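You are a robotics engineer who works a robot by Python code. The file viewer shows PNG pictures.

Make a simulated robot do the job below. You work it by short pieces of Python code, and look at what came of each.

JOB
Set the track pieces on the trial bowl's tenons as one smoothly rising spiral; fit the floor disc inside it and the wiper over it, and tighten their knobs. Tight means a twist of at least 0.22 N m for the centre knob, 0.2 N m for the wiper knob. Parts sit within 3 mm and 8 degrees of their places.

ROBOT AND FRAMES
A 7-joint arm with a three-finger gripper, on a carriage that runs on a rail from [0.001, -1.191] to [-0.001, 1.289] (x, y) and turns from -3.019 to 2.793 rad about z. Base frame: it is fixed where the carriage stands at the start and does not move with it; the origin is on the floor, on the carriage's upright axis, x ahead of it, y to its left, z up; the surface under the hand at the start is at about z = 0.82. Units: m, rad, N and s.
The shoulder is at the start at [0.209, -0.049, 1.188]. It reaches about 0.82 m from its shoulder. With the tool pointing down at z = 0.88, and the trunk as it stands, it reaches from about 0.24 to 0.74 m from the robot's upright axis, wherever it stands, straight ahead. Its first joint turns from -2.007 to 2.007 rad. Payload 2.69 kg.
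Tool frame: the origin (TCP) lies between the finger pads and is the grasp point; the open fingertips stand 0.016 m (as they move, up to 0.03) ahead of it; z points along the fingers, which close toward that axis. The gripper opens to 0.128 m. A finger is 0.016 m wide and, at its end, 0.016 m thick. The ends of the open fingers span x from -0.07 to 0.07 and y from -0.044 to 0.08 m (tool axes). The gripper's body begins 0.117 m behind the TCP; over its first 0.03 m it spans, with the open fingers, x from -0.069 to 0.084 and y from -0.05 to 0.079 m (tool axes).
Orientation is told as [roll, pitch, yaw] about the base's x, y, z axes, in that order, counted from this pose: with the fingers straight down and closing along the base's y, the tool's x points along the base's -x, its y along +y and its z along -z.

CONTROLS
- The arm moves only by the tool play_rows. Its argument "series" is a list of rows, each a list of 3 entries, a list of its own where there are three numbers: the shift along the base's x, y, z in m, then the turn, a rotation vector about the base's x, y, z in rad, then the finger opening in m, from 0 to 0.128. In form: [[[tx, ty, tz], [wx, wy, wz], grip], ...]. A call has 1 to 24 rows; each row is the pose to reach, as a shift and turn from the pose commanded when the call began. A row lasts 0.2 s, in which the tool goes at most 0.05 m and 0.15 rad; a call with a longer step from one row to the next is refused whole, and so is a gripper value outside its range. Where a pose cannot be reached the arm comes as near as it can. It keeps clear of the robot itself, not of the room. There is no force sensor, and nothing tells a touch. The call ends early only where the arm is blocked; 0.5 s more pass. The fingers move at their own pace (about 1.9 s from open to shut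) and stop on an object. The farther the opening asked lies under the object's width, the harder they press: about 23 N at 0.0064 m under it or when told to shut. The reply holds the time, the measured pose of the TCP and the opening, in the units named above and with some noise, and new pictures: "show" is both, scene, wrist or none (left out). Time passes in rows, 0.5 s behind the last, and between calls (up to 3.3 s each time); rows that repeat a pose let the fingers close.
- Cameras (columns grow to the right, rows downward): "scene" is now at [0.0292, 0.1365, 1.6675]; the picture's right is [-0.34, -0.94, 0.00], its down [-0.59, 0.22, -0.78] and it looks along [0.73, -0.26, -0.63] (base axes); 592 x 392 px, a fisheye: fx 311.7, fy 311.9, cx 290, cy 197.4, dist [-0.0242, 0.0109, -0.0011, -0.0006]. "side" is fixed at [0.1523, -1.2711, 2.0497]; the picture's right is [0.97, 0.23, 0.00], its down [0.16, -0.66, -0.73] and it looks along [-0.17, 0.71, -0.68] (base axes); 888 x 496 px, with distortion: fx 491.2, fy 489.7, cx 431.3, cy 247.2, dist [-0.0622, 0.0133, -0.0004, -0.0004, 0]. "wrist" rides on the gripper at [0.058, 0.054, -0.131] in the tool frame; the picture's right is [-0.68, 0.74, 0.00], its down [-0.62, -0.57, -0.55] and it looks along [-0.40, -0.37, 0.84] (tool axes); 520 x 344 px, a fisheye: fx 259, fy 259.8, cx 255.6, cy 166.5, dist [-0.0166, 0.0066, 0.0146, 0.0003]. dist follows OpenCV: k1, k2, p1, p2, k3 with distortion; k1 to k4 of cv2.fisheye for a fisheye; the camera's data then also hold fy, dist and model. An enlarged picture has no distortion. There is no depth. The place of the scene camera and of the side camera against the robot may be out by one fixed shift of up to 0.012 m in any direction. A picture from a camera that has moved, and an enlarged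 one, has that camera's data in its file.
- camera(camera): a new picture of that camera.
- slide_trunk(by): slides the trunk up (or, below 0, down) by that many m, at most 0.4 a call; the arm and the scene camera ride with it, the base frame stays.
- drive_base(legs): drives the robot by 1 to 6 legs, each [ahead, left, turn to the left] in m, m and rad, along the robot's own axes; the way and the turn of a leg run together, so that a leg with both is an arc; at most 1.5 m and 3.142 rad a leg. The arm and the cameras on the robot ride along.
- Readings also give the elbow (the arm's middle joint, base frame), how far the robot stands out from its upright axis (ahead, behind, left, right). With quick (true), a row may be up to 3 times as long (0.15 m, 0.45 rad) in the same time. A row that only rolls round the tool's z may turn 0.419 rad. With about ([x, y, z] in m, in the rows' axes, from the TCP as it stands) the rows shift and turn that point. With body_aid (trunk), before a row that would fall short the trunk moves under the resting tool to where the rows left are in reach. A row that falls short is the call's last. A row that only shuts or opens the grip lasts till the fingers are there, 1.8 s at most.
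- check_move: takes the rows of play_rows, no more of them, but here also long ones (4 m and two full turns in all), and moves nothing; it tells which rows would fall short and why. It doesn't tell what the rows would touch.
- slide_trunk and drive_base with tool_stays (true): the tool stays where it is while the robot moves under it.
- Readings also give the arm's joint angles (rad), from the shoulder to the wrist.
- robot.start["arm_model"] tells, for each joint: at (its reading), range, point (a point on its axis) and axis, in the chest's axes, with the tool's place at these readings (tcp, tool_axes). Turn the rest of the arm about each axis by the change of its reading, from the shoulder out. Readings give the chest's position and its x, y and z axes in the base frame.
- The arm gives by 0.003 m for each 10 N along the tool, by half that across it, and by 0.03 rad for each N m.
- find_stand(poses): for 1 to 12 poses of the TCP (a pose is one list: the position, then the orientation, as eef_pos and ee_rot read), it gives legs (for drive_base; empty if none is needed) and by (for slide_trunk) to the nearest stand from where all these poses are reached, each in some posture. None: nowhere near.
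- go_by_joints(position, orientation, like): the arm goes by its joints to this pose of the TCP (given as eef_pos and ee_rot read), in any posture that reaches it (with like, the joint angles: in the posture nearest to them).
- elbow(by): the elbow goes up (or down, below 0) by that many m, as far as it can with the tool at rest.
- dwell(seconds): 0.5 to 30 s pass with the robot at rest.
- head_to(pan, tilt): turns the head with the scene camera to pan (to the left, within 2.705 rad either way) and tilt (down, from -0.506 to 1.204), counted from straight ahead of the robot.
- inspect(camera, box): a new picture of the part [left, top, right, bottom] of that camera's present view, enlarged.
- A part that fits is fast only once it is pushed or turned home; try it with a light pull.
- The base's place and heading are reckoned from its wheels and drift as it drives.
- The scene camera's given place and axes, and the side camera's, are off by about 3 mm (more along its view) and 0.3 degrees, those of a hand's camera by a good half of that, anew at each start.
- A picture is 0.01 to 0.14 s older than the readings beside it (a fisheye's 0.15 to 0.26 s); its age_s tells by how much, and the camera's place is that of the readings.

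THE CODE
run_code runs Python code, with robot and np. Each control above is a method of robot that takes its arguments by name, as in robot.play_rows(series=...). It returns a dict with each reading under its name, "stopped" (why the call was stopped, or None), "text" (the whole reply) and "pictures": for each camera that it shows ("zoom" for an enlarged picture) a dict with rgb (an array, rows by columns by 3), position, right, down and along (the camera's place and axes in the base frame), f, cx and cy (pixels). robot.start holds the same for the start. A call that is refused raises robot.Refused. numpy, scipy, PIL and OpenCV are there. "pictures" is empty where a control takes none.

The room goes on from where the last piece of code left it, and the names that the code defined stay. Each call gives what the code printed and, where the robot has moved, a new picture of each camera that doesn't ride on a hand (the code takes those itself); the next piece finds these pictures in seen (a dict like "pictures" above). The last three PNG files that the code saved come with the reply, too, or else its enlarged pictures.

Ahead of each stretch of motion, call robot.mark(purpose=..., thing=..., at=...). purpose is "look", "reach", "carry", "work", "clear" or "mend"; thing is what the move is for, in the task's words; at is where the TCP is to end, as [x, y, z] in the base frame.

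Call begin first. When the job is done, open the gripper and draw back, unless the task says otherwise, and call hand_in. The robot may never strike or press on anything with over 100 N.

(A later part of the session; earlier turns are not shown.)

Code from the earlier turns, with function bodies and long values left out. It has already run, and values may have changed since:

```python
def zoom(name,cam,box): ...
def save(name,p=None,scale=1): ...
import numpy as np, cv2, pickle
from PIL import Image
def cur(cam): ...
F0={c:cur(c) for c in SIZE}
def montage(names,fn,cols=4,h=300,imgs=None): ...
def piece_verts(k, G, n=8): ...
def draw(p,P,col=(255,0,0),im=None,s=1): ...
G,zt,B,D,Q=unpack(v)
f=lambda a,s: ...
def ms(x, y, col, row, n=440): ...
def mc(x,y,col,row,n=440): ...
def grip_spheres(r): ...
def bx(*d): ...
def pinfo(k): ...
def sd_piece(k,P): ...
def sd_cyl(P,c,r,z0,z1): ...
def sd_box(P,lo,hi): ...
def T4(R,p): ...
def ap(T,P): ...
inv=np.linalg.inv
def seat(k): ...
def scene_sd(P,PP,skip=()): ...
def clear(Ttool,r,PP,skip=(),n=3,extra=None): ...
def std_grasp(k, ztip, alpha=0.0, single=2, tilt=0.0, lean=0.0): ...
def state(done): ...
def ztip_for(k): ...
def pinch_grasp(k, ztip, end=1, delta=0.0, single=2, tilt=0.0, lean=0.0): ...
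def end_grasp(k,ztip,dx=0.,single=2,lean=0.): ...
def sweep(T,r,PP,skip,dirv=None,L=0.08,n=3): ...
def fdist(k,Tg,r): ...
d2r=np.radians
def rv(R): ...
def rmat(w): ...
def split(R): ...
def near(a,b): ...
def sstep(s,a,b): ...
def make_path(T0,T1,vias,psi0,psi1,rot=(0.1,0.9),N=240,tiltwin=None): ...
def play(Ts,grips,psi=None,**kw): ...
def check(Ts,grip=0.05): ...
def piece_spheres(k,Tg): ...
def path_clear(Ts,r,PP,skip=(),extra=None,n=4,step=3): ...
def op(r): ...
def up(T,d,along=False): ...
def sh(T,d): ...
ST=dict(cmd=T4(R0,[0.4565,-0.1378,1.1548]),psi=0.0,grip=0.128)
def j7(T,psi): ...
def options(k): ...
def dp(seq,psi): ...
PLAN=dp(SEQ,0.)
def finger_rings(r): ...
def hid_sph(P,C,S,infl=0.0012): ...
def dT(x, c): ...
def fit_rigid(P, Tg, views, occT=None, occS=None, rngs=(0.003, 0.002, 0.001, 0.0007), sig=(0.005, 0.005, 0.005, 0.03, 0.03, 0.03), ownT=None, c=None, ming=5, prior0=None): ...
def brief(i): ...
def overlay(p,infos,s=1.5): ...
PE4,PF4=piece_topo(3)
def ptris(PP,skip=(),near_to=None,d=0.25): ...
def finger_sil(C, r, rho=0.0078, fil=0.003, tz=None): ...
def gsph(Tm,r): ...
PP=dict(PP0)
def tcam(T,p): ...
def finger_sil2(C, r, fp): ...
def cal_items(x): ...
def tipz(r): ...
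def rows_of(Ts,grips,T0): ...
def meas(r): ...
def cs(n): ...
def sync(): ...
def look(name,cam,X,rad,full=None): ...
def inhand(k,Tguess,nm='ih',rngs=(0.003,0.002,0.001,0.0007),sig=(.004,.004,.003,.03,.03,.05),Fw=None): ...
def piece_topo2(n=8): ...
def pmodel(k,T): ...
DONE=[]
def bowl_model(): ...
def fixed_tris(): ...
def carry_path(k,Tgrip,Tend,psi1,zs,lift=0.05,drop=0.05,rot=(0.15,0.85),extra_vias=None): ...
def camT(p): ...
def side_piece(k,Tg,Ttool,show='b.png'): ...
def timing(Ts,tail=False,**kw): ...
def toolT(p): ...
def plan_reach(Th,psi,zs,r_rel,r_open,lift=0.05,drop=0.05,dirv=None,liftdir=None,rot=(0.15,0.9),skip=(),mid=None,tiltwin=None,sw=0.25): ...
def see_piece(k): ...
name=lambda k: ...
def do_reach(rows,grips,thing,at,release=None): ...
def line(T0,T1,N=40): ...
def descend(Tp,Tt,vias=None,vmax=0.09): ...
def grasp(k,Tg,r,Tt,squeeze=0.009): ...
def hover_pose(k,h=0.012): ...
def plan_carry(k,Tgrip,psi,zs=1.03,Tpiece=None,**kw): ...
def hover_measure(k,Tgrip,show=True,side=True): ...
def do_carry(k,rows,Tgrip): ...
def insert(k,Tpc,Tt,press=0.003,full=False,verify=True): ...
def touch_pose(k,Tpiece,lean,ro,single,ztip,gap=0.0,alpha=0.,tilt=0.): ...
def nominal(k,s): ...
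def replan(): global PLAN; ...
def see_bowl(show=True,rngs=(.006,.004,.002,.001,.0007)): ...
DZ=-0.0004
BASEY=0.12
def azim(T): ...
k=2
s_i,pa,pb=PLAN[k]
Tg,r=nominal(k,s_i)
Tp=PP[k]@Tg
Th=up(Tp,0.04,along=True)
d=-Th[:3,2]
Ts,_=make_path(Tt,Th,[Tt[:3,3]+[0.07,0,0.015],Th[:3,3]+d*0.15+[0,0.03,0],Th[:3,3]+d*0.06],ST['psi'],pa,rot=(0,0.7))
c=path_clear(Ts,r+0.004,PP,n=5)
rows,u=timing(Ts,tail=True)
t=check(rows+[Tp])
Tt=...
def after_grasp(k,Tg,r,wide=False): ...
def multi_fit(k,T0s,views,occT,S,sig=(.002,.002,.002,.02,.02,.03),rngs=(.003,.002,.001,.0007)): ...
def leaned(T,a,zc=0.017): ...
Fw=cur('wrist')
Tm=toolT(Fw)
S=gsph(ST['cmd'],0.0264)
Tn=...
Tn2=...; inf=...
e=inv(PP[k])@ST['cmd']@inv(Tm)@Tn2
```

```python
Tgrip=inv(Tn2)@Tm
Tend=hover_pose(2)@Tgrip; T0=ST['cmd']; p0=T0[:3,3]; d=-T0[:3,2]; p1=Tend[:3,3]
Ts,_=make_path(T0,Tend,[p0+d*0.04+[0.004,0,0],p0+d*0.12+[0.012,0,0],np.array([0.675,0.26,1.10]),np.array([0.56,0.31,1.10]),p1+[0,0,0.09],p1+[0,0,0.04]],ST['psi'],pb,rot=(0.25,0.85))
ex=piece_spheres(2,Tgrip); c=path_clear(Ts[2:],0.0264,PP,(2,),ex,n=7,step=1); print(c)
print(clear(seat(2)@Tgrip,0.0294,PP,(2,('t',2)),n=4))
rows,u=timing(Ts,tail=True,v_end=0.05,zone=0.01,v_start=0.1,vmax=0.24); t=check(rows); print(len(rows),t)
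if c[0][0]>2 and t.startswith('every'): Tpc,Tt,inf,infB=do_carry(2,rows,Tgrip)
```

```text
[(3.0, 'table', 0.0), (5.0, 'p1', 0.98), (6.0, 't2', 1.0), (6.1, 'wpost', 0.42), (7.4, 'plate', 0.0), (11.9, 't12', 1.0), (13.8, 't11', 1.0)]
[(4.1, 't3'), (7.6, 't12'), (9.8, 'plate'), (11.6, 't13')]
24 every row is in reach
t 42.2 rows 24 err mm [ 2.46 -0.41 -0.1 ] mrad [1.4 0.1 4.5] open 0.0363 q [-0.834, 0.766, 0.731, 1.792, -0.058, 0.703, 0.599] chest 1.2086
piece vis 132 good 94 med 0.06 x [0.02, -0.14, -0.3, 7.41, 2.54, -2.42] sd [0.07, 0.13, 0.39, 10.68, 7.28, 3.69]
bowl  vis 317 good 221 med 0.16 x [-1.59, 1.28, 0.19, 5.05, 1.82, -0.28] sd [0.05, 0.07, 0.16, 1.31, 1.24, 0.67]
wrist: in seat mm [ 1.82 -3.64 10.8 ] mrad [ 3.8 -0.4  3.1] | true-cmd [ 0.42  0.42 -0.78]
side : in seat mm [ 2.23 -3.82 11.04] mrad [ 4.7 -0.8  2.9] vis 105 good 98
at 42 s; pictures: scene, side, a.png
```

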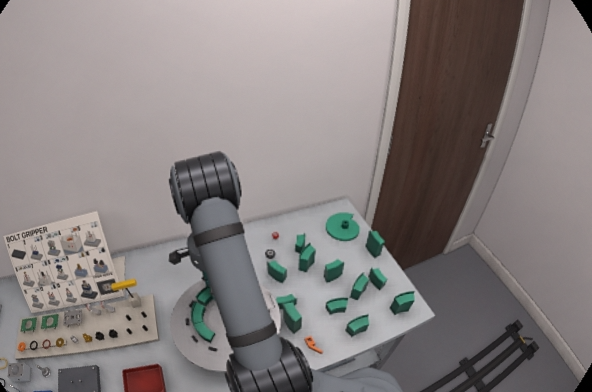

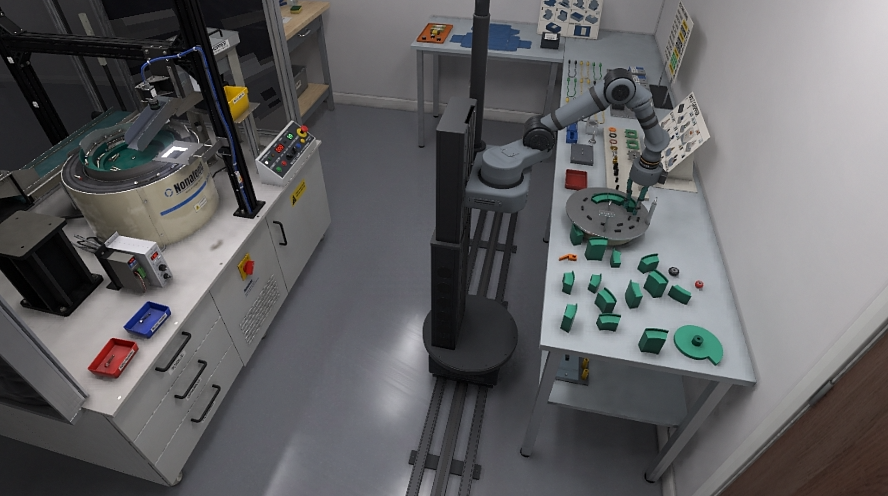

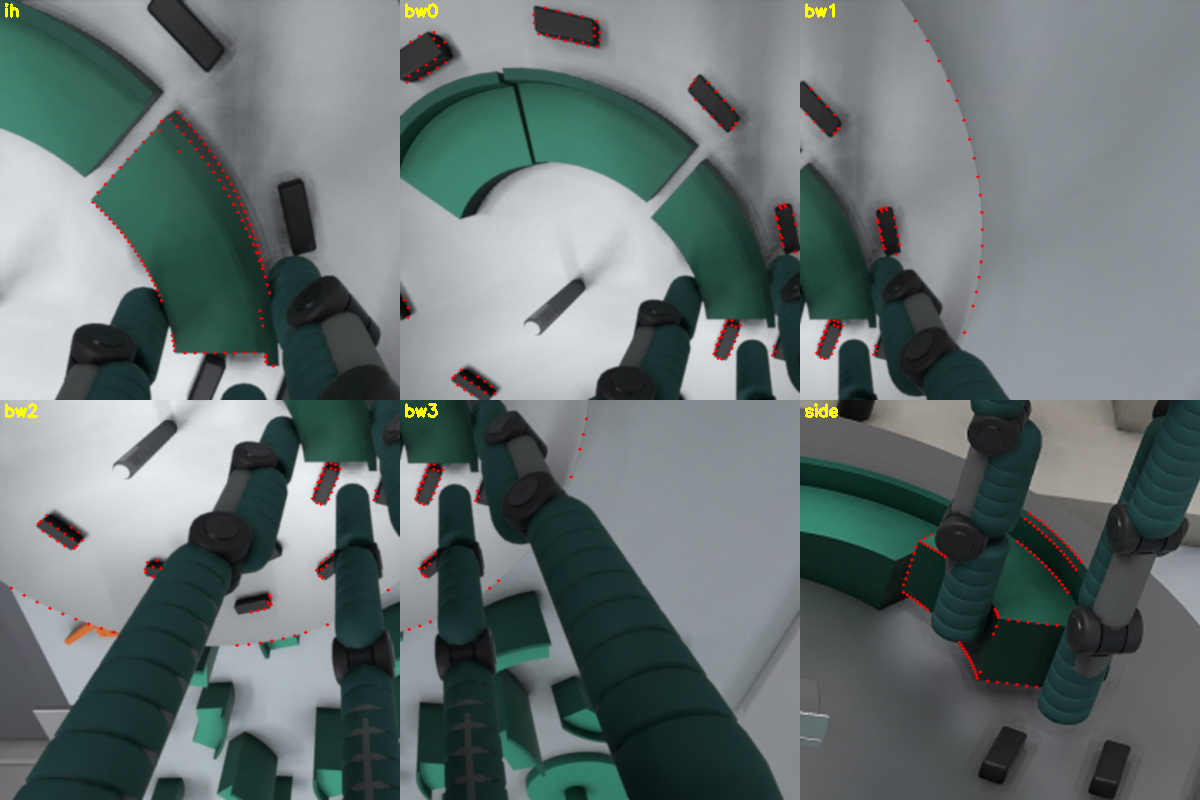

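```python
ok=insert(2,Tpc,Tt,press=0.0025)
if ok:
    replan(); k=3; s_i,pa,pb=PLAN[k]
    for al,tilt in ((3,12),(3,14),(2,15),(4,12)):
        Tg,r=std_grasp(3,0.0125,d2r(al),s_i,tilt=d2r(tilt)); print(al,tilt,sweep(PP[k]@Tg,r+0.004,PP,(k,),L=0.15),sweep(seat(k)@Tg,r+0.003,PP,(k,('t',k))),fdist(k,Tg,r))
```

```text
t 43.9 rows 7 err mm [ 1.53 -2.26  3.67] mrad [ 4.4  0.8 -8.9] open 0.0363 q [-0.848, 0.777, 0.756, 1.808, -0.037, 0.656, 0.613] chest 1.2087
moved [ -3.7   1.2 -10.3] asked [ -3.2   2.6 -13.3]
piece vis 132 good 92 med 0.06 x [0.05, -0.02, 0.14, 6.95, -2.34, 1.37] sd [0.07, 0.13, 0.38, 10.49, 7.31, 3.61]
bowl  vis 265 good 185 med 0.14 x [-0.41, 1.75, 0.37, 5.66, -0.31, -2.74] sd [0.06, 0.08, 0.16, 1.29, 1.26, 0.73]
wrist: in seat mm [-0.09 -0.29 -0.26] mrad [ 5.4 -3.6 -3. ] | true-cmd [-0.15 -0.41  2.1 ]
side : in seat mm [-0.09 -0.29 -0.4 ] mrad [ 4.6 -4.5 -3.9] vis 105 good 101
SEATED
{3: (0, -90, 76), 5: (0, -33, -11), 4: (1, -42, -88), 6: (0, -174, -46), 7: (2, -150, 37), 8: (2, -30, 1), 10: (1, 2, 53), 11: (2, 41, -99), 12: (1, -40, -11), 13: (1, 6, -42), 15: (2, -137, 52), 14: (1, 62, -73), 9: (2, 44, -33)}
3 12 [(3.4, 'p15'), (5.6, 'table'), (6.5, 'plate')] [(3.3, 'p2'), (5.8, 'plate'), (6.2, 't13')] [ 0.  -0.6 -0.3 11.6]
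3 14 [(3.6, 'p15'), (4.5, 'table'), (8.2, 'plate')] [(3.2, 'p2'), (4.7, 'plate'), (5.5, 't13')] [ 0.  -0.6 -0.4 11.4]
2 15 [(3.8, 'p15'), (3.9, 'table'), (7.0, 'plate')] [(3.8, 'p2'), (3.8, 't13'), (4.1, 'plate')] [ 0.  -0.6 -0.4 10.9]
4 12 [(3.2, 'p15'), (5.6, 'table'), (8.3, 'plate')] [(2.8, 'p2'), (5.8, 'plate'), (7.7, 't13')] [ 0.  -0.6 -0.3 12.1]
at 44 s; pictures: scene, side, a.png
```

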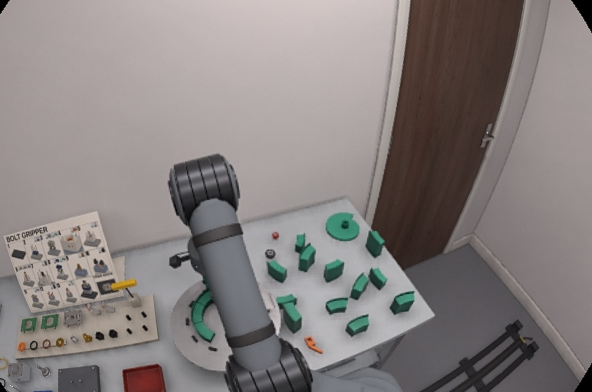

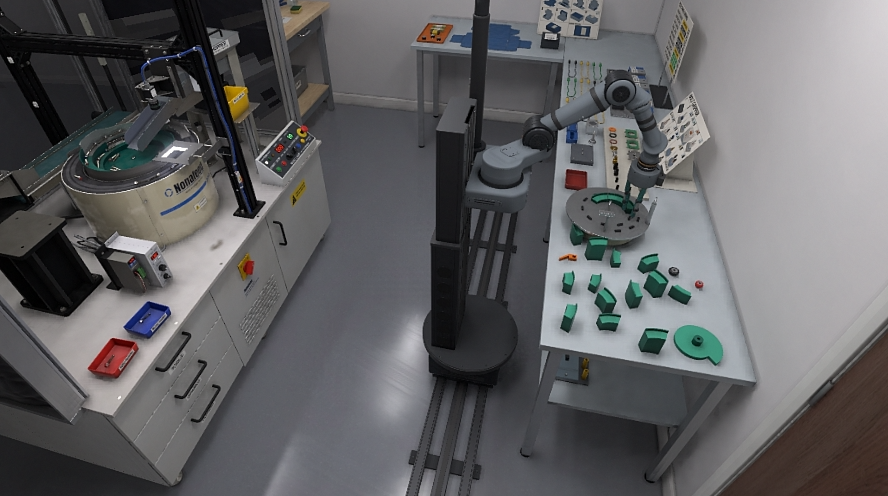

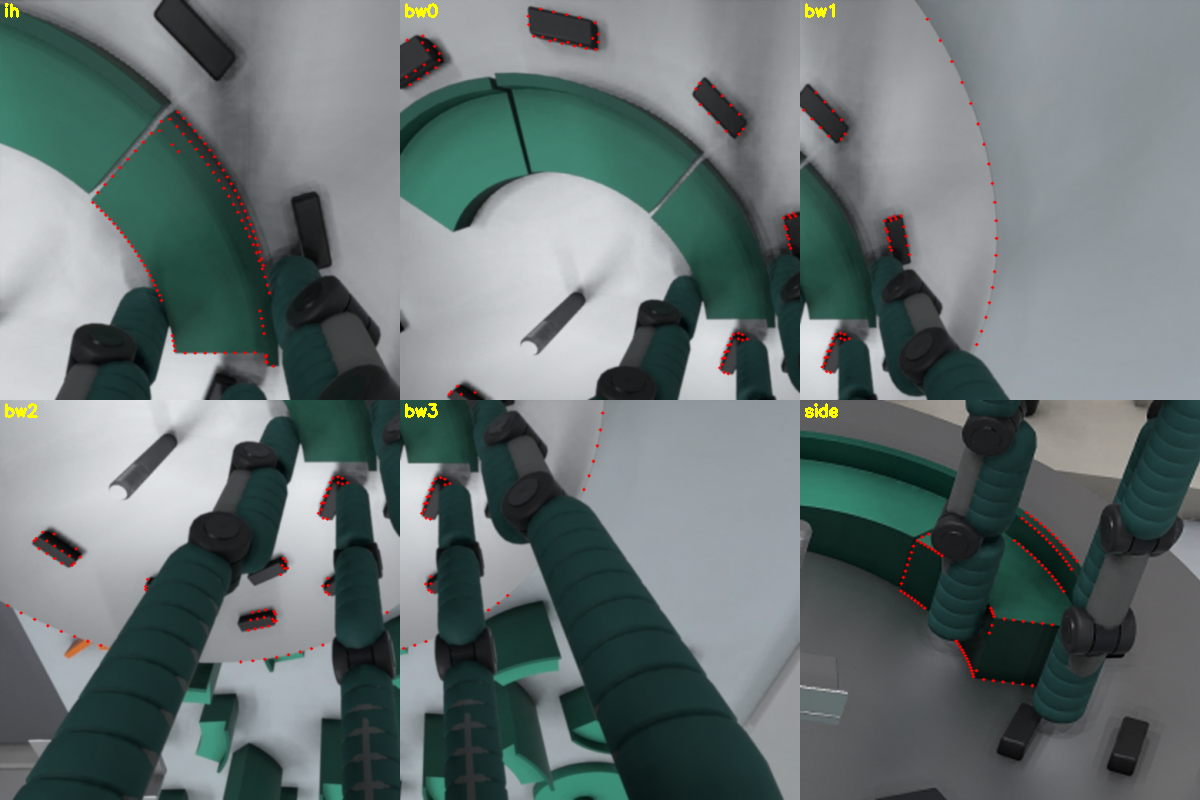

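```python
Tg,r=std_grasp(3,0.0125,d2r(2),s_i,tilt=d2r(13)); Tp=PP[k]@Tg; Th=up(Tp,0.075,along=True)
rows,grips=plan_reach(Th,pa,1.04,0.0263+0.004,r+0.004,dirv=-Th[:3,2],drop=0.04,rot=(0.15,0.85))
```

```text
clear [(3.2, 'p2', 0.0), (8.8, 't3', 0.0), (12.2, 't12', 0.0), (14.0, 't13', 0.0), (14.5, 'plate', 0.0), (15.6, 'p15', 1.0)]
14 every row is in reach
at 44 s; pictures: scene, side
```

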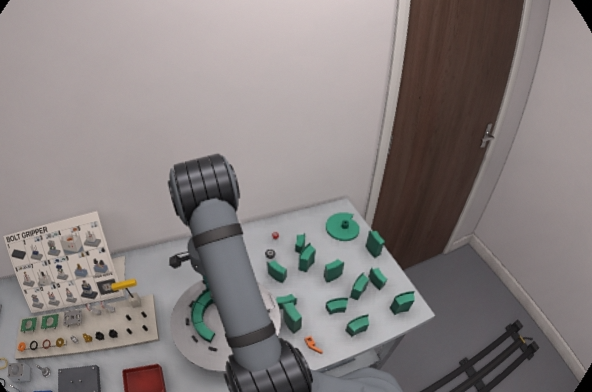

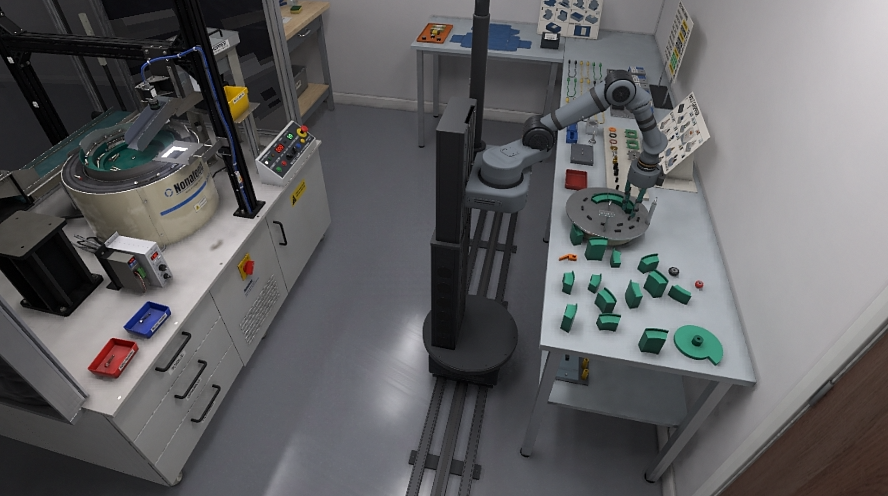

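```python
do_reach(rows,grips,name(k),Tp[:3,3],release=name(2)); Tt,inf=see_piece(k)
side_piece(2,PP[2],None)
```

```text
t 44.5 rows 1 err mm [ 0.64 -0.55  1.07] mrad [ 5.8 -0.7 -9. ] open 0.0446 q [-0.848, 0.778, 0.757, 1.81, -0.035, 0.653, 0.613] chest 1.2086
t 47.7 rows 14 err mm [ 1.16 -1.6   0.67] mrad [  6.8  -4.4 -10.1] open 0.0484 q [-0.527, 1.114, 0.73, 1.936, 0.148, 0.73, 0.525] chest 1.2069
piece 3 vis 173 good 147 med 0.08 x [-0.06, 1.63, 1.16, 0.11, -1.73, 1.78] sd [0.12, 0.11, 0.5, 2.97, 2.68, 2.46]
true-cmd mm [ 0.2  -1.34  0.93] mrad [ 5.5 -2.4 -9.6]
side: vis 212 good 37 med 0.15 x [-0.31, 0.01, 0.6, -8.25, -1.79, 17.18] sd [0.16, 0.3, 0.26, 7.04, 8.31, 6.53] 
   in seat mm [-0.32 -0.01  0.2 ] mrad [-8.3  1.5 17.2]
at 48 s; pictures: scene, side, a.png, b.png
```

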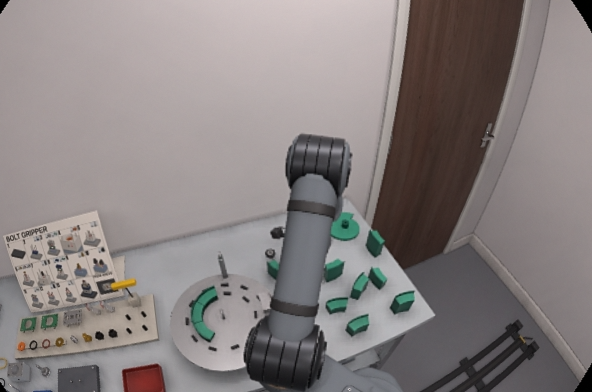

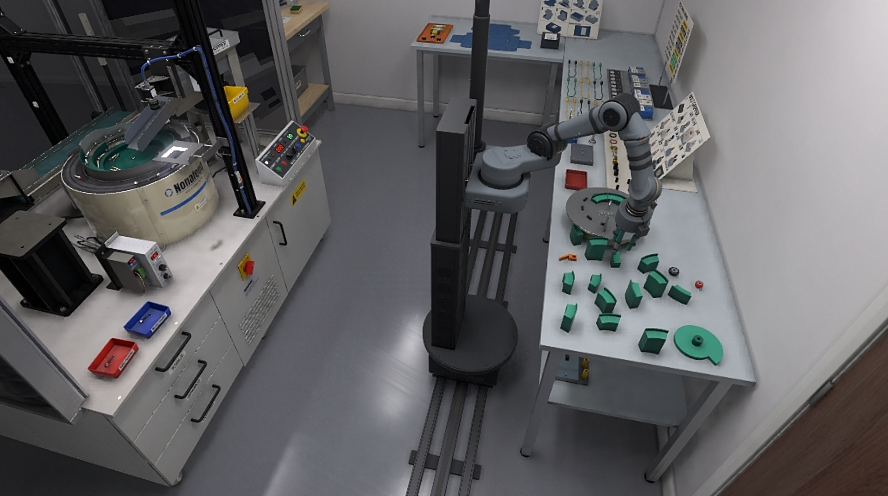

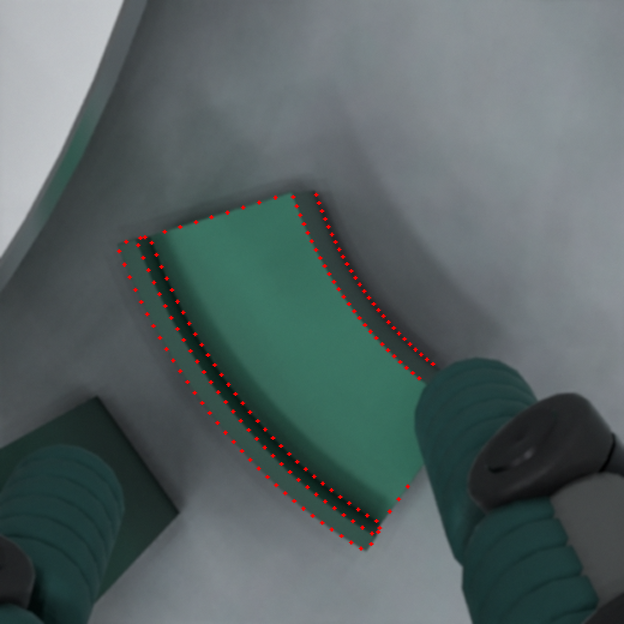

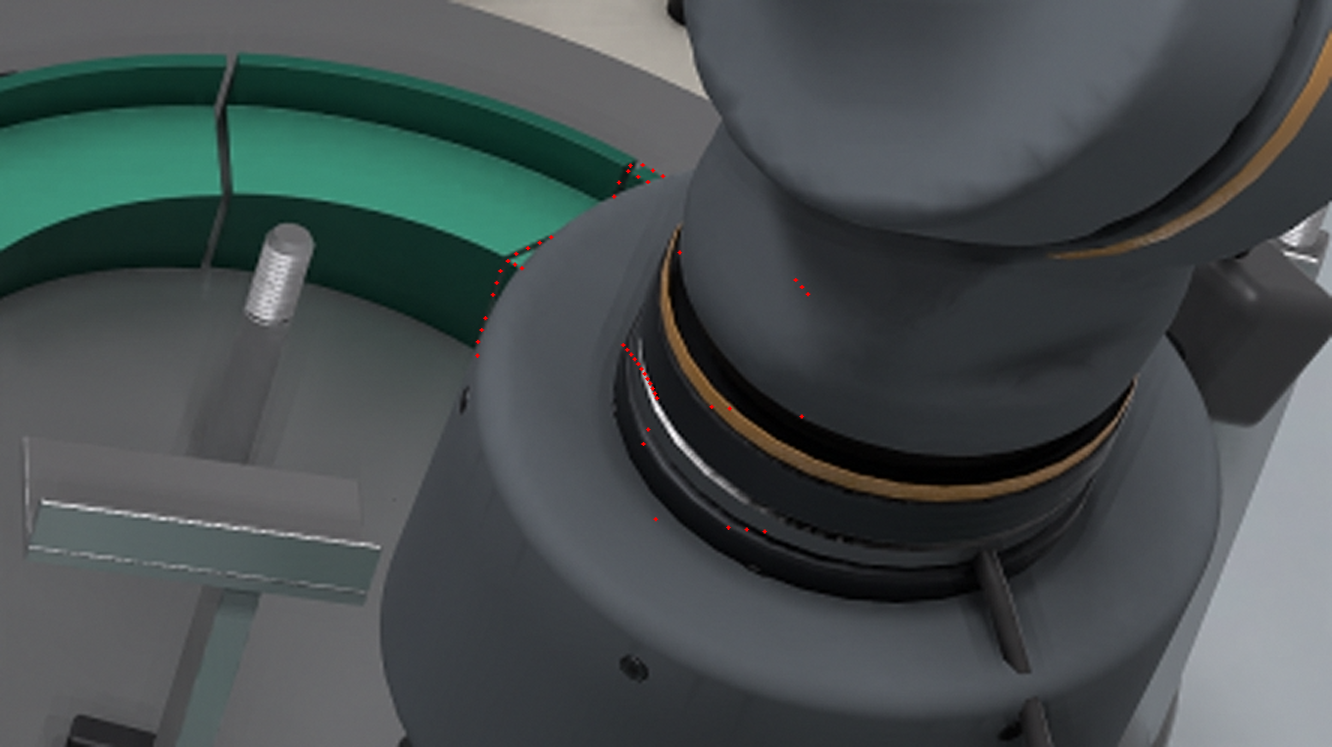

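```python
Tgrip,inf=grasp(k,Tg,r,Tt)
def carry_path(k,Tgrip,Tend,psi1,zs,lift=0.05,drop=0.04,rot=(0.15,0.85),liftdir=None,mid=None,dropdir=None):
    T0=ST['cmd']; p0=T0[:3,3]; p1=Tend[:3,3]; d0=np.array([0,0,1.]) if liftdir is None else liftdir; d1=np.array([0,0,1.]) if dropdir is None else dropdir
    off=ap(Tend@inv(Tgrip),[0,0,0])[2]-p1[2]; zc=zs-off
    vias=[p0+d0*lift,p0+d0*(zc-p0[2])/d0[2]]+(mid or [])+[p1+d1*(zc-p1[2])/d1[2],p1+d1*min(drop,(zc-p1[2])*0.6)]
    return make_path(T0,Tend,vias,ST['psi'],psi1,rot=rot)[0]
def plan_carry(k,Tgrip,psi,zs=1.03,Tpiece=None,**kw):
    Tend=(hover_pose(k) if Tpiece is None else Tpiece)@Tgrip
    Ts=carry_path(k,Tgrip,Tend,psi,zs,**kw); rc=ST['r']['opening']/2+0.008; ex=piece_spheres(k,Tgrip)
    c=path_clear(Ts[3:],rc,PP,(k,),ex,n=5,step=2); cm=path_clear(Ts[60:-45],rc,PP,(k,),ex,n=3,step=2); print('clear',c,'\n mid',cm)
    rows,u=timing(Ts,tail=True,v_end=0.05,zone=0.01,v_start=0.1,vmax=0.24); t=check(rows); print(len(rows),t)
    return rows,(c[0][0]>1.5 and cm[0][0]>12 and t.startswith('every'))
rows,good=plan_carry(k,Tgrip,pb,zs=1.03,liftdir=-ST['cmd'][:3,2],rot=(0.22,0.85),lift=0.08)
```

```text
t 50.2 rows 7 err mm [1.66 0.68 1.06] mrad [-6.2 -2.3  0.4] open 0.0412 q [-0.597, 1.143, 0.944, 1.899, 0.314, 0.524, 0.482] chest 1.2069
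opening 0.0412 expected 0.0409 | in hand vis 156 good 135 med 0.10 x [-0.24, -0.02, -0.81, 2.63, 10.79, 7.74] sd [0.14, 0.09, 0.4, 6.3, 5.43, 3.31]
clear [(4.4, 'table', 0.0), (5.0, 'p2', 1.0), (6.0, 't3', 1.0), (6.1, 'p15', 0.0), (8.8, 'plate', 0.0)] 
 mid [(26.3, 'wpost', 1.0), (35.6, 'chute', 0.46), (39.3, 'plate', 0.0)]
29 every row is in reach
at 50 s; pictures: scene, side, a.png
```

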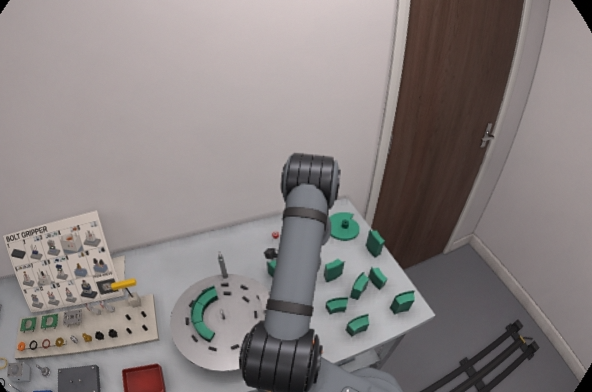

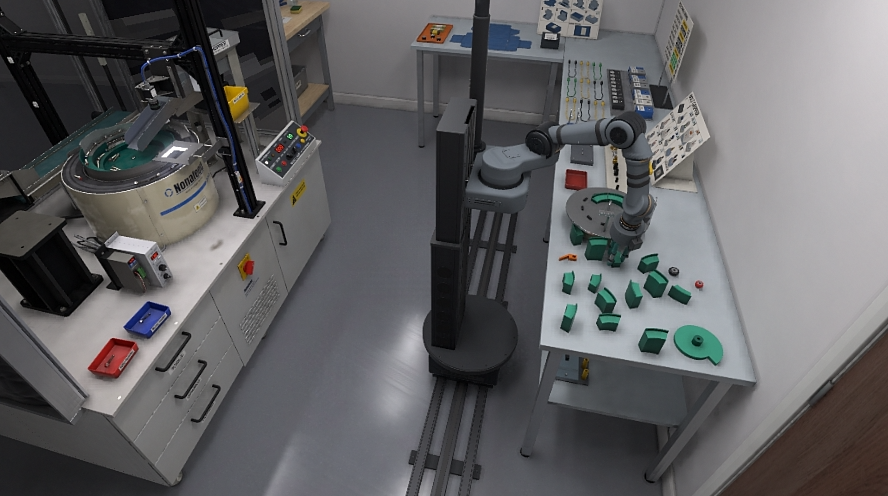

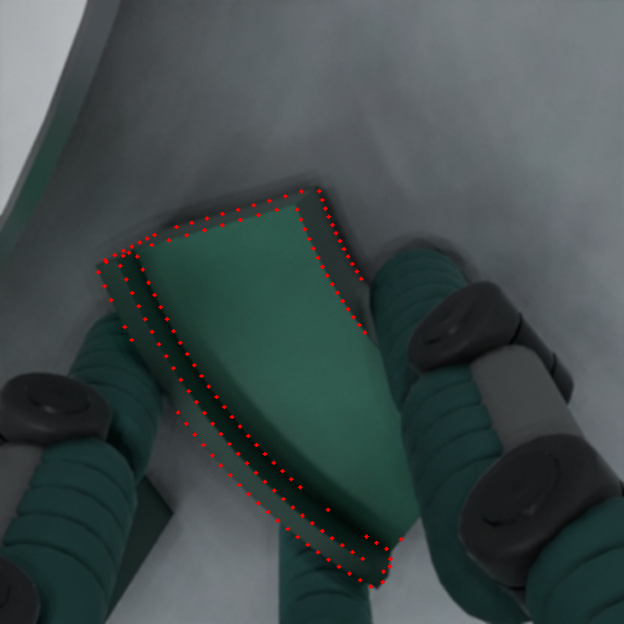

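```python
def timed(Ts,**kw):
    for wm in (0.70,0.8,0.9,1.0,1.1,1.2,1.3):
        rows,u=timing(Ts,wmax=wm,**kw)
        if len(rows)<=24: break
    return rows,u
_play=play
def play(Ts,grips,**kw):
    seq=[ST['cmd']]+list(Ts); big=max(np.linalg.norm(rv(b[:3,:3]@a[:3,:3].T)) for a,b in zip(seq[:-1],seq[1:]))
    if big>0.149 and 'quick' not in kw: kw['quick']=True
    if not kw.get('quick'): kw.pop('quick',None)
    return _play(Ts,grips,**kw)
def plan_carry(k,Tgrip,psi,zs=1.03,Tpiece=None,**kw):
    Tend=(hover_pose(k) if Tpiece is None else Tpiece)@Tgrip
    Ts=carry_path(k,Tgrip,Tend,psi,zs,**kw); rc=ST['r']['opening']/2+0.008; ex=piece_spheres(k,Tgrip)
    c=path_clear(Ts[3:],rc,PP,(k,),ex,n=5,step=2); cm=path_clear(Ts[60:-45],rc,PP,(k,),ex,n=3,step=2); print('clear',c,'\n mid',cm)
    rows,u=timed(Ts,tail=True,v_end=0.05,zone=0.01,v_start=0.1,vmax=0.24); t=check(rows); print(len(rows),t)
    return rows,(c[0][0]>1.5 and cm[0][0]>12 and t.startswith('every'))
rows,good=plan_carry(k,Tgrip,pb,zs=1.03,liftdir=-ST['cmd'][:3,2],rot=(0.2,0.86),lift=0.08)
if good: Tpc,Tt,inf,infB=do_carry(k,rows,Tgrip)
```

```text
clear [(4.4, 'table', 0.0), (5.0, 'p2', 1.0), (6.0, 't3', 1.0), (6.1, 'p15', 0.0), (8.8, 'plate', 0.0)] 
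 mid [(26.0, 'wpost', 1.0), (36.4, 'chute', 0.46), (39.3, 'plate', 0.0)]
24 every row is in reach
t 55.5 rows 24 err mm [ 0.95 -0.03  2.48] mrad [ 2.9 -7.1  0. ] open 0.0412 q [-0.606, 0.33, 0.764, 1.731, -0.504, 0.916, -1.072] chest 1.2075
piece vis 159 good 145 med 0.03 x [-0.21, -0.08, 0.5, -9.5, 0.37, -2.86] sd [0.13, 0.08, 0.39, 5.87, 4.52, 2.88]
bowl  vis 195 good 136 med 0.11 x [2.32, -1.81, 0.47, 6.73, -1.64, 1.53] sd [0.07, 0.09, 0.15, 1.81, 2.32, 0.79]
wrist: in seat mm [ 1.08 -2.92 14.48] mrad [-10.2  -7.1  -0.8] | true-cmd [0.05 1.27 1.99]
side : in seat mm [ 1.09 -2.93 13.01] mrad [-6.5 -2.6  0.2] vis 115 good 108
at 55 s; pictures: scene, side, a.png
```

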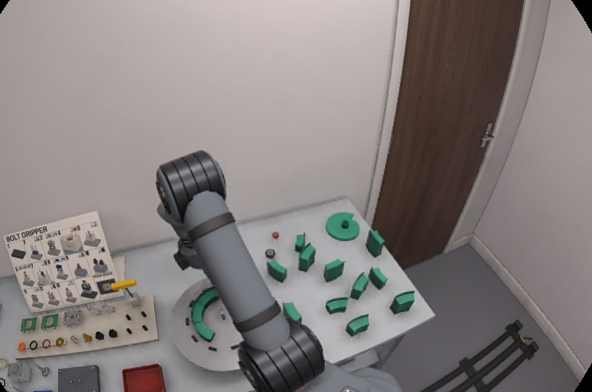

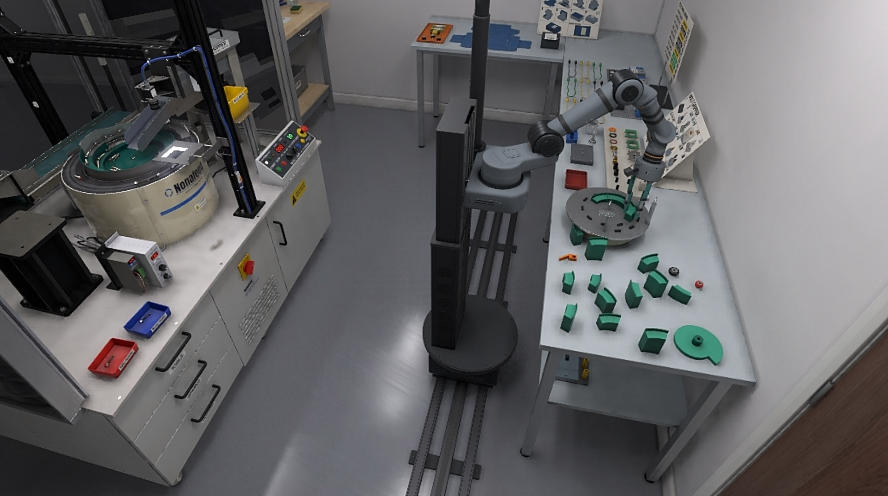

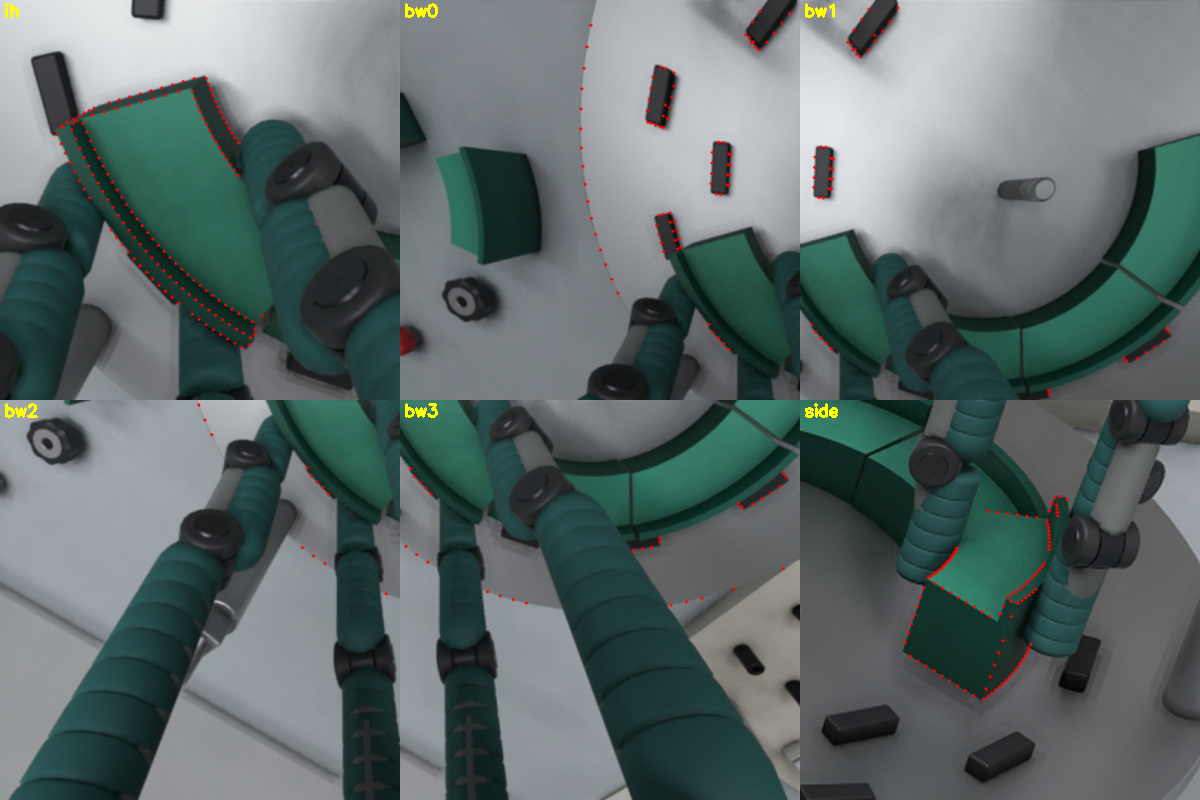

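```python
def hover_measure(k,Tgrip,show=True,side=True):
    Fw=cur('wrist'); Tm=toolT(Fw); rc=ST['r']['opening']/2+0.008; T0=Tm@inv(Tgrip); S=gsph(Tm,rc)
    mid=ap(T0,[0,0,pinfo(k)[2]*0.6]); look('ih','wrist',mid,0.05+pinfo(k)[2]*0.1,Fw); p=cs('ih'); P,T_,TT=pmodel(k,T0)
    occ0=np.vstack([ptris({j:PP[j] for j in DONE if j!=k}),fixed_tris()])
    dd,inf=fit_rigid(P,T_,[p],occ0,S,ownT=TT,sig=(.003,.003,.002,.02,.02,.03)); Tn=dd@T0
    for j,bxx in enumerate(([90,0,290,190],[230,0,430,190],[90,120,290,310],[230,120,430,310])): zoom('bw%d'%j,'wrist',bxx)['cam']='wrist'
    vw=[cs('bw%d'%j) for j in range(4)]
    P,T,own=bowl_model(); ms_=[pmodel(j,PP[j]) for j in DONE if j!=k]
    P=np.vstack([P]+[m[0][::5] for m in ms_]); T=np.vstack([T]+[m[1][::5] for m in ms_]); own=np.vstack([own]+[m[2] for m in ms_])
    dB,infB=fit_rigid(P,T,vw,np.vstack([ap(Tn,piece_verts(k,G,3))[PF4],fixed_tris()]),S,ownT=own,c=seat(k)[:3,3],ming=9,sig=(.003,.003,.003,.006,.006,.006),rngs=(.004,.002,.001,.0007))
    print('piece',brief(inf)); print('bowl ',brief(infB))
    Tpc=inv(dB)@Tn; Tt=inv(dB)@Tm; e=inv(seat(k))@Tpc
    print('wrist: in seat mm',(e[:3,3]*1000).round(2),'mrad',(rv(e[:3,:3])*1000).round(1),'| true-cmd',((Tt[:3,3]-ST['cmd'][:3,3])*1000).round(2),'age',Fw['age_s'])
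    ims=[overlay(p,[inf],1)]+[overlay(q,[infB],1) for q in vw]; nm=['ih']+['bw%d'%j for j in range(4)]
    if side:
        look('s','side',mid,0.04+pinfo(k)[2]*0.15,F0['side']); ps=cs('s'); P,T_,TT=pmodel(k,Tpc)
        d2,inf2=fit_rigid(P,T_,[ps],occ0,gsph(Tt,rc),ownT=TT,sig=(.001,.0003,.002,.02,.02,.02),rngs=(.002,.001,.0007),c=Tpc[:3,3])
        e=inv(seat(k))@d2@Tpc; print('side : in seat mm',(e[:3,3]*1000).round(2),'mrad',(rv(e[:3,:3])*1000).round(1),'vis',inf2['n'],'good',inf2['good'],'age',ps['age_s'])
        ims.append(overlay(ps,[inf2],1)); nm.append('side')
    if show: montage(nm,'a.png',cols=3,h=400,imgs=ims)
    return Tpc,Tt,inf,infB
Tpc,Tt,inf,infB=hover_measure(k,Tgrip,show=False)
print([(r_[:3,3]*1000).round(1).tolist() for r_ in rows[-4:]])
```

```text
piece vis 159 good 143 med 0.03 x [-0.23, -0.06, 0.59, -9.42, 0.22, -2.98] sd [0.13, 0.08, 0.39, 5.89, 4.53, 2.9]
bowl  vis 335 good 204 med 0.18 x [2.32, -1.68, 0.79, 6.56, 3.79, -0.06] sd [0.06, 0.07, 0.12, 1.73, 1.91, 0.68]
wrist: in seat mm [ 1.03 -3.06 14.25] mrad [ -8.  -12.3   0.7] | true-cmd [-0.25  1.13  1.72] age 0.194
side : in seat mm [ 1.12 -3.03 13.1 ] mrad [-6.5 -3.  -0.4] vis 113 good 106 age 0.043
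[[551.4, 259.1, 975.2], [551.5, 259.4, 959.7], [551.5, 259.4, 952.8], [551.5, 259.4, 951.8]]
at 55 s; pictures: 261_zoom.png, 262_zoom.png, 263_zoom.png
```

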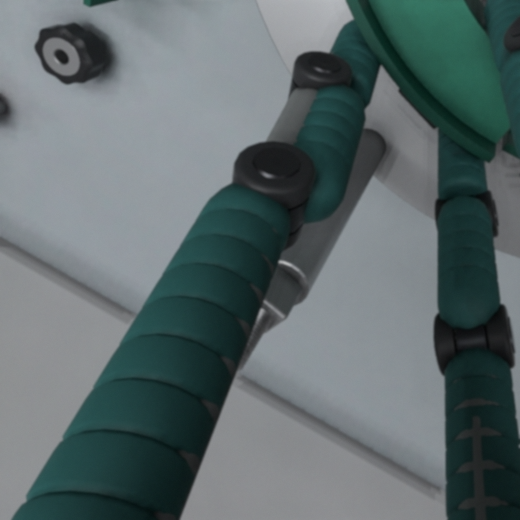

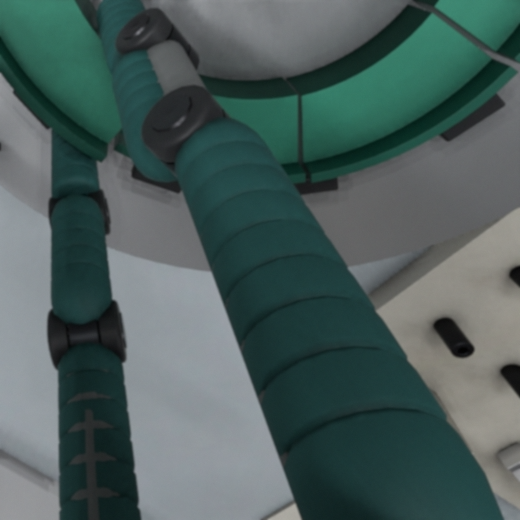

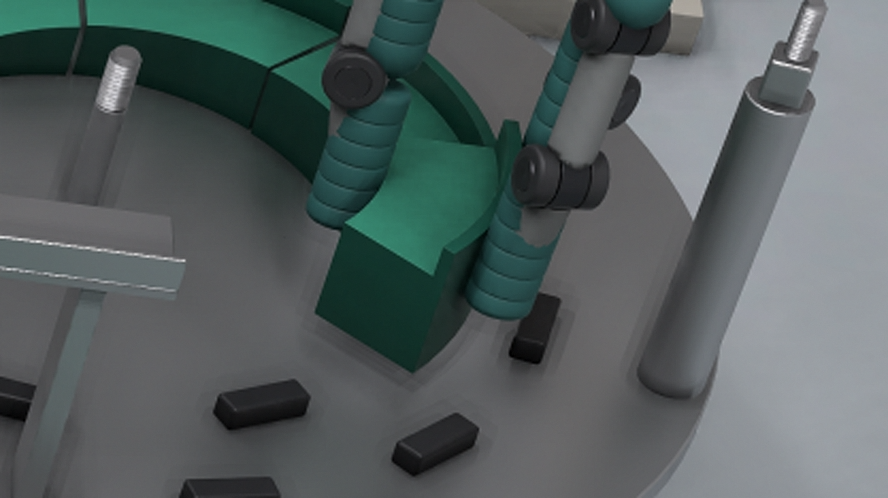

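```python
Tpc2=up(Tpc,-0.0009); Tt2=up(Tt,-0.0009)
e=inv(seat(k))@Tpc2; e[:3,:3]=rmat([-0.006,-0.004,0.0]); Tpc2=seat(k)@e
ok=insert(k,Tpc2,Tt2,press=0.0025)
```

```text
t 57.2 rows 7 err mm [ 1.04 -1.18  2.62] mrad [ 7.7  3.2 -3. ] open 0.0412 q [-0.609, 0.326, 0.805, 1.721, -0.497, 0.88, -1.049] chest 1.2086
moved [ -0.1   3.2 -14.9] asked [  0.1   3.2 -15.9]
piece vis 159 good 149 med 0.04 x [-0.15, 0.17, -0.15, -9.49, -6.99, 0.75] sd [0.13, 0.09, 0.39, 6.11, 4.65, 2.92]
bowl  vis 348 good 206 med 0.21 x [2.34, -1.07, 0.27, 6.44, 3.04, -1.32] sd [0.06, 0.06, 0.11, 1.65, 1.72, 0.71]
wrist: in seat mm [-0.17 -0.41 -0.15] mrad [-3.6 -8.8 -0.2] | true-cmd [-0.28 -0.44  2.52] age 0.172
side : in seat mm [-0.16 -0.39 -0.37] mrad [-3.8 -0.9 -0.2] vis 113 good 107 age 0.022
SEATED
at 57 s; pictures: scene, side, a.png
```

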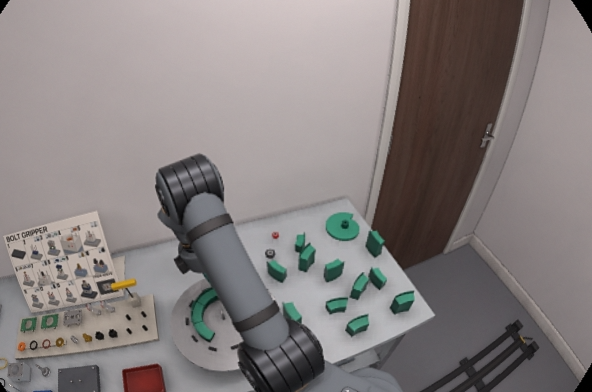

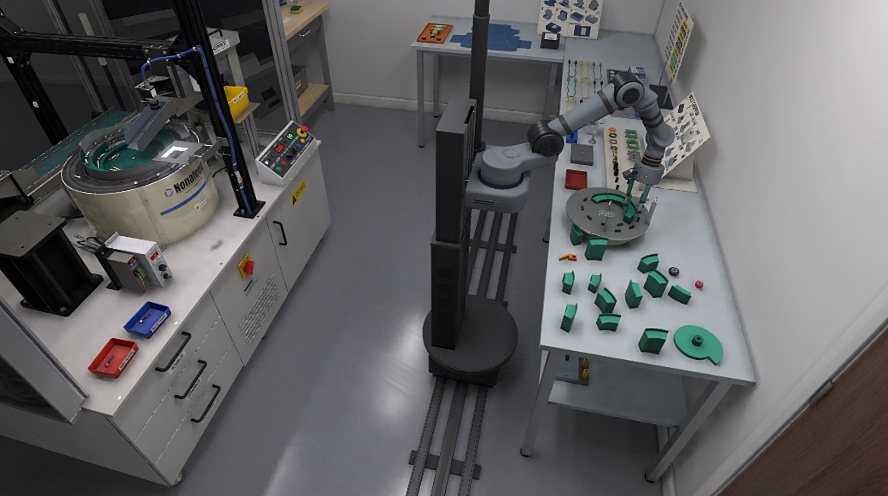

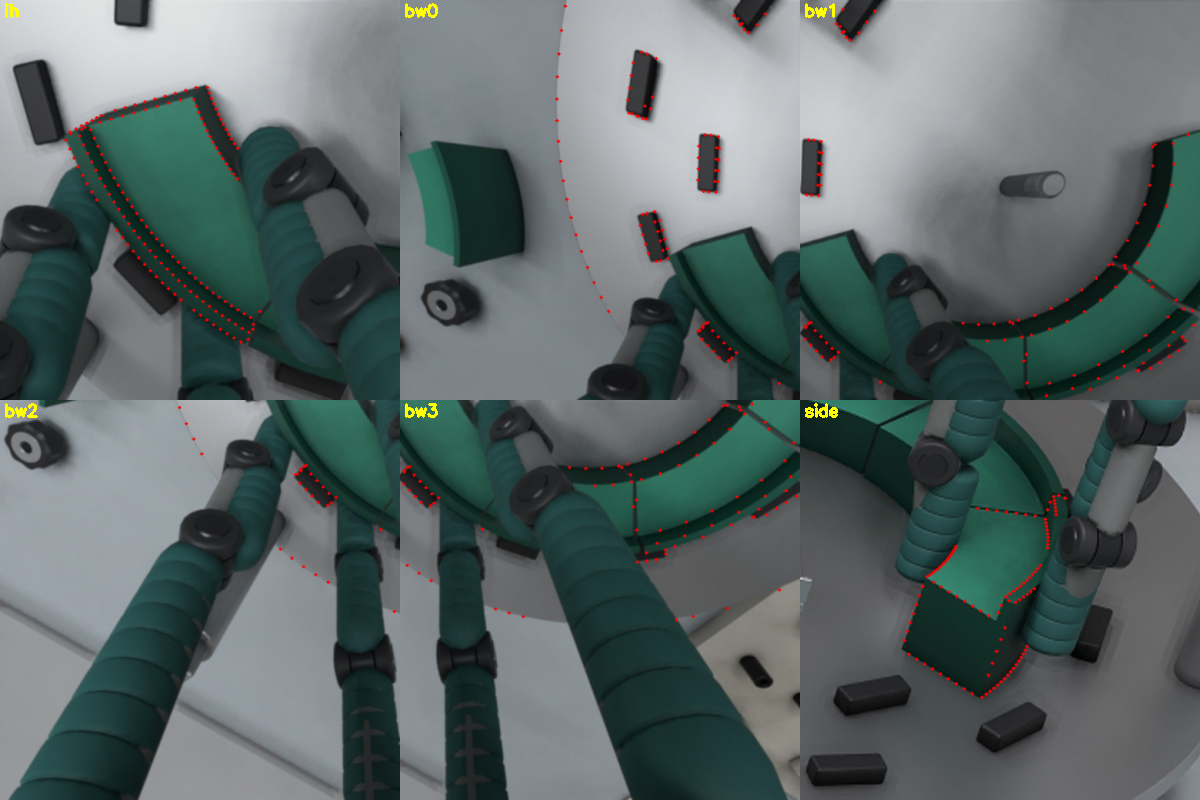

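```python
resu=[]
for delta in (0.008,0.012,0.015,0.018):
  for tilt in (12,16,20,24,28,32):
    for zt_ in (0.018,0.022,0.025):
        Tg,r=pinch_grasp(5,zt_,1,delta,0,tilt=d2r(tilt))
        a=clear(PP[5]@Tg,r+0.004,PP,(5,),n=2); b=clear(seat(5)@Tg,r+0.0025,PP,(5,('t',5)),n=3); b2=clear(up(seat(5),0.012)@Tg,r,PP,(5,('t',5)),n=1)
        resu.append((min(a[0][0],b[0][0],b2[0][0]),delta,tilt,zt_,a,b,b2,fdist(5,Tg,r)))
resu.sort(key=lambda x:-x[0])
for x in resu[:14]: print(x)
print(np.degrees(pinfo(5)[1]))
```

```text
(3.9, 0.018, 20, 0.025, [(8.2, 'table'), (51.0, 'kr')], [(4.1, 'chute'), (4.1, 't4'), (8.7, 'plate')], [(3.9, 'chute')], array([19.3, -0. ,  0.1, 17.7]))
(1.4, 0.015, 24, 0.025, [(5.0, 'table'), (51.7, 'kr')], [(1.4, 't4'), (3.6, 'chute'), (5.6, 'plate')], [(2.9, 'chute')], array([15.5, -0. ,  0.1, 17.2]))
(1.4, 0.018, 20, 0.022, [(5.2, 'table'), (50.4, 'kr')], [(1.4, 't4'), (5.7, 'plate'), (5.9, 'chute')], [(3.7, 'chute')], array([19.3, -0.1,  0.1, 15.5]))
(1.4, 0.018, 24, 0.025, [(5.0, 'table'), (50.8, 'kr')], [(1.4, 't4'), (5.6, 'plate'), (7.1, 'chute')], [(6.8, 'chute')], array([18.6, -0.1,  0.1, 17.4]))
(1.0, 0.018, 16, 0.025, [(11.5, 'table'), (51.1, 'kr')], [(1.4, 'chute'), (7.0, 't4'), (11.9, 'plate')], [(1.0, 'chute')], array([19.8, -0. ,  0.1, 17.8]))
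(0.6, 0.018, 16, 0.022, [(8.5, 'table'), (50.7, 'kr')], [(3.5, 'chute'), (4.3, 't4'), (8.9, 'plate')], [(0.6, 'chute')], array([19.8, -0.1,  0.1, 15.6]))
(0.4, 0.018, 16, 0.018, [(4.5, 'table'), (50.1, 'kr')], [(0.4, 't4'), (4.9, 'plate'), (6.9, 'chute')], [(0.6, 'chute')], array([19.8, -0.1,  0.1, 13. ]))
(0.0, 0.015, 20, 0.025, [(8.2, 'table'), (51.9, 'kr')], [(0.9, 'chute'), (4.1, 't4'), (8.7, 'plate')], [(0.0, 'chute')], array([16.2, -0. ,  0.1, 17.5]))
(-0.3, 0.015, 20, 0.022, [(5.2, 'table'), (51.3, 'kr')], [(1.4, 't4'), (3.3, 'chute'), (5.7, 'plate')], [(-0.3, 'chute')], array([16.2, -0.1,  0.1, 15.3]))
(-1.0, 0.012, 24, 0.025, [(5.0, 'table'), (52.5, 'kr')], [(0.7, 'chute'), (1.4, 't4'), (5.6, 'plate')], [(-1.0, 'chute')], array([12.4, -0. ,  0.1, 17. ]))
(-1.2, 0.015, 28, 0.025, [(1.9, 'table'), (51.4, 'kr')], [(-1.2, 't4'), (2.3, 'wpost'), (2.6, 'plate')], [(5.8, 'chute')], array([14.7, -0.1,  0.1, 16.8]))
(-1.2, 0.018, 28, 0.025, [(1.9, 'table'), (50.5, 'kr')], [(-1.2, 't4'), (2.6, 'plate'), (5.3, 'wpost')], [(9.7, 'chute')], array([17.8, -0.1,  0.1, 17. ]))
(-1.3, 0.012, 28, 0.025, [(1.9, 'table'), (52.3, 'kr')], [(-1.3, 't4'), (-0.0, 'wpost'), (2.6, 'plate')], [(1.9, 'chute')], array([11.6, -0.1,  0.1, 16.7]))
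(-1.4, 0.012, 24, 0.022, [(2.0, 'table'), (52.0, 'kr')], [(-1.4, 't4'), (2.6, 'plate'), (3.3, 'chute')], [(-1.2, 'chute')], array([12.4, -0.1,  0.1, 14.9]))
18.96785768582071
at 57 s; pictures: none, as the robot has not moved
```

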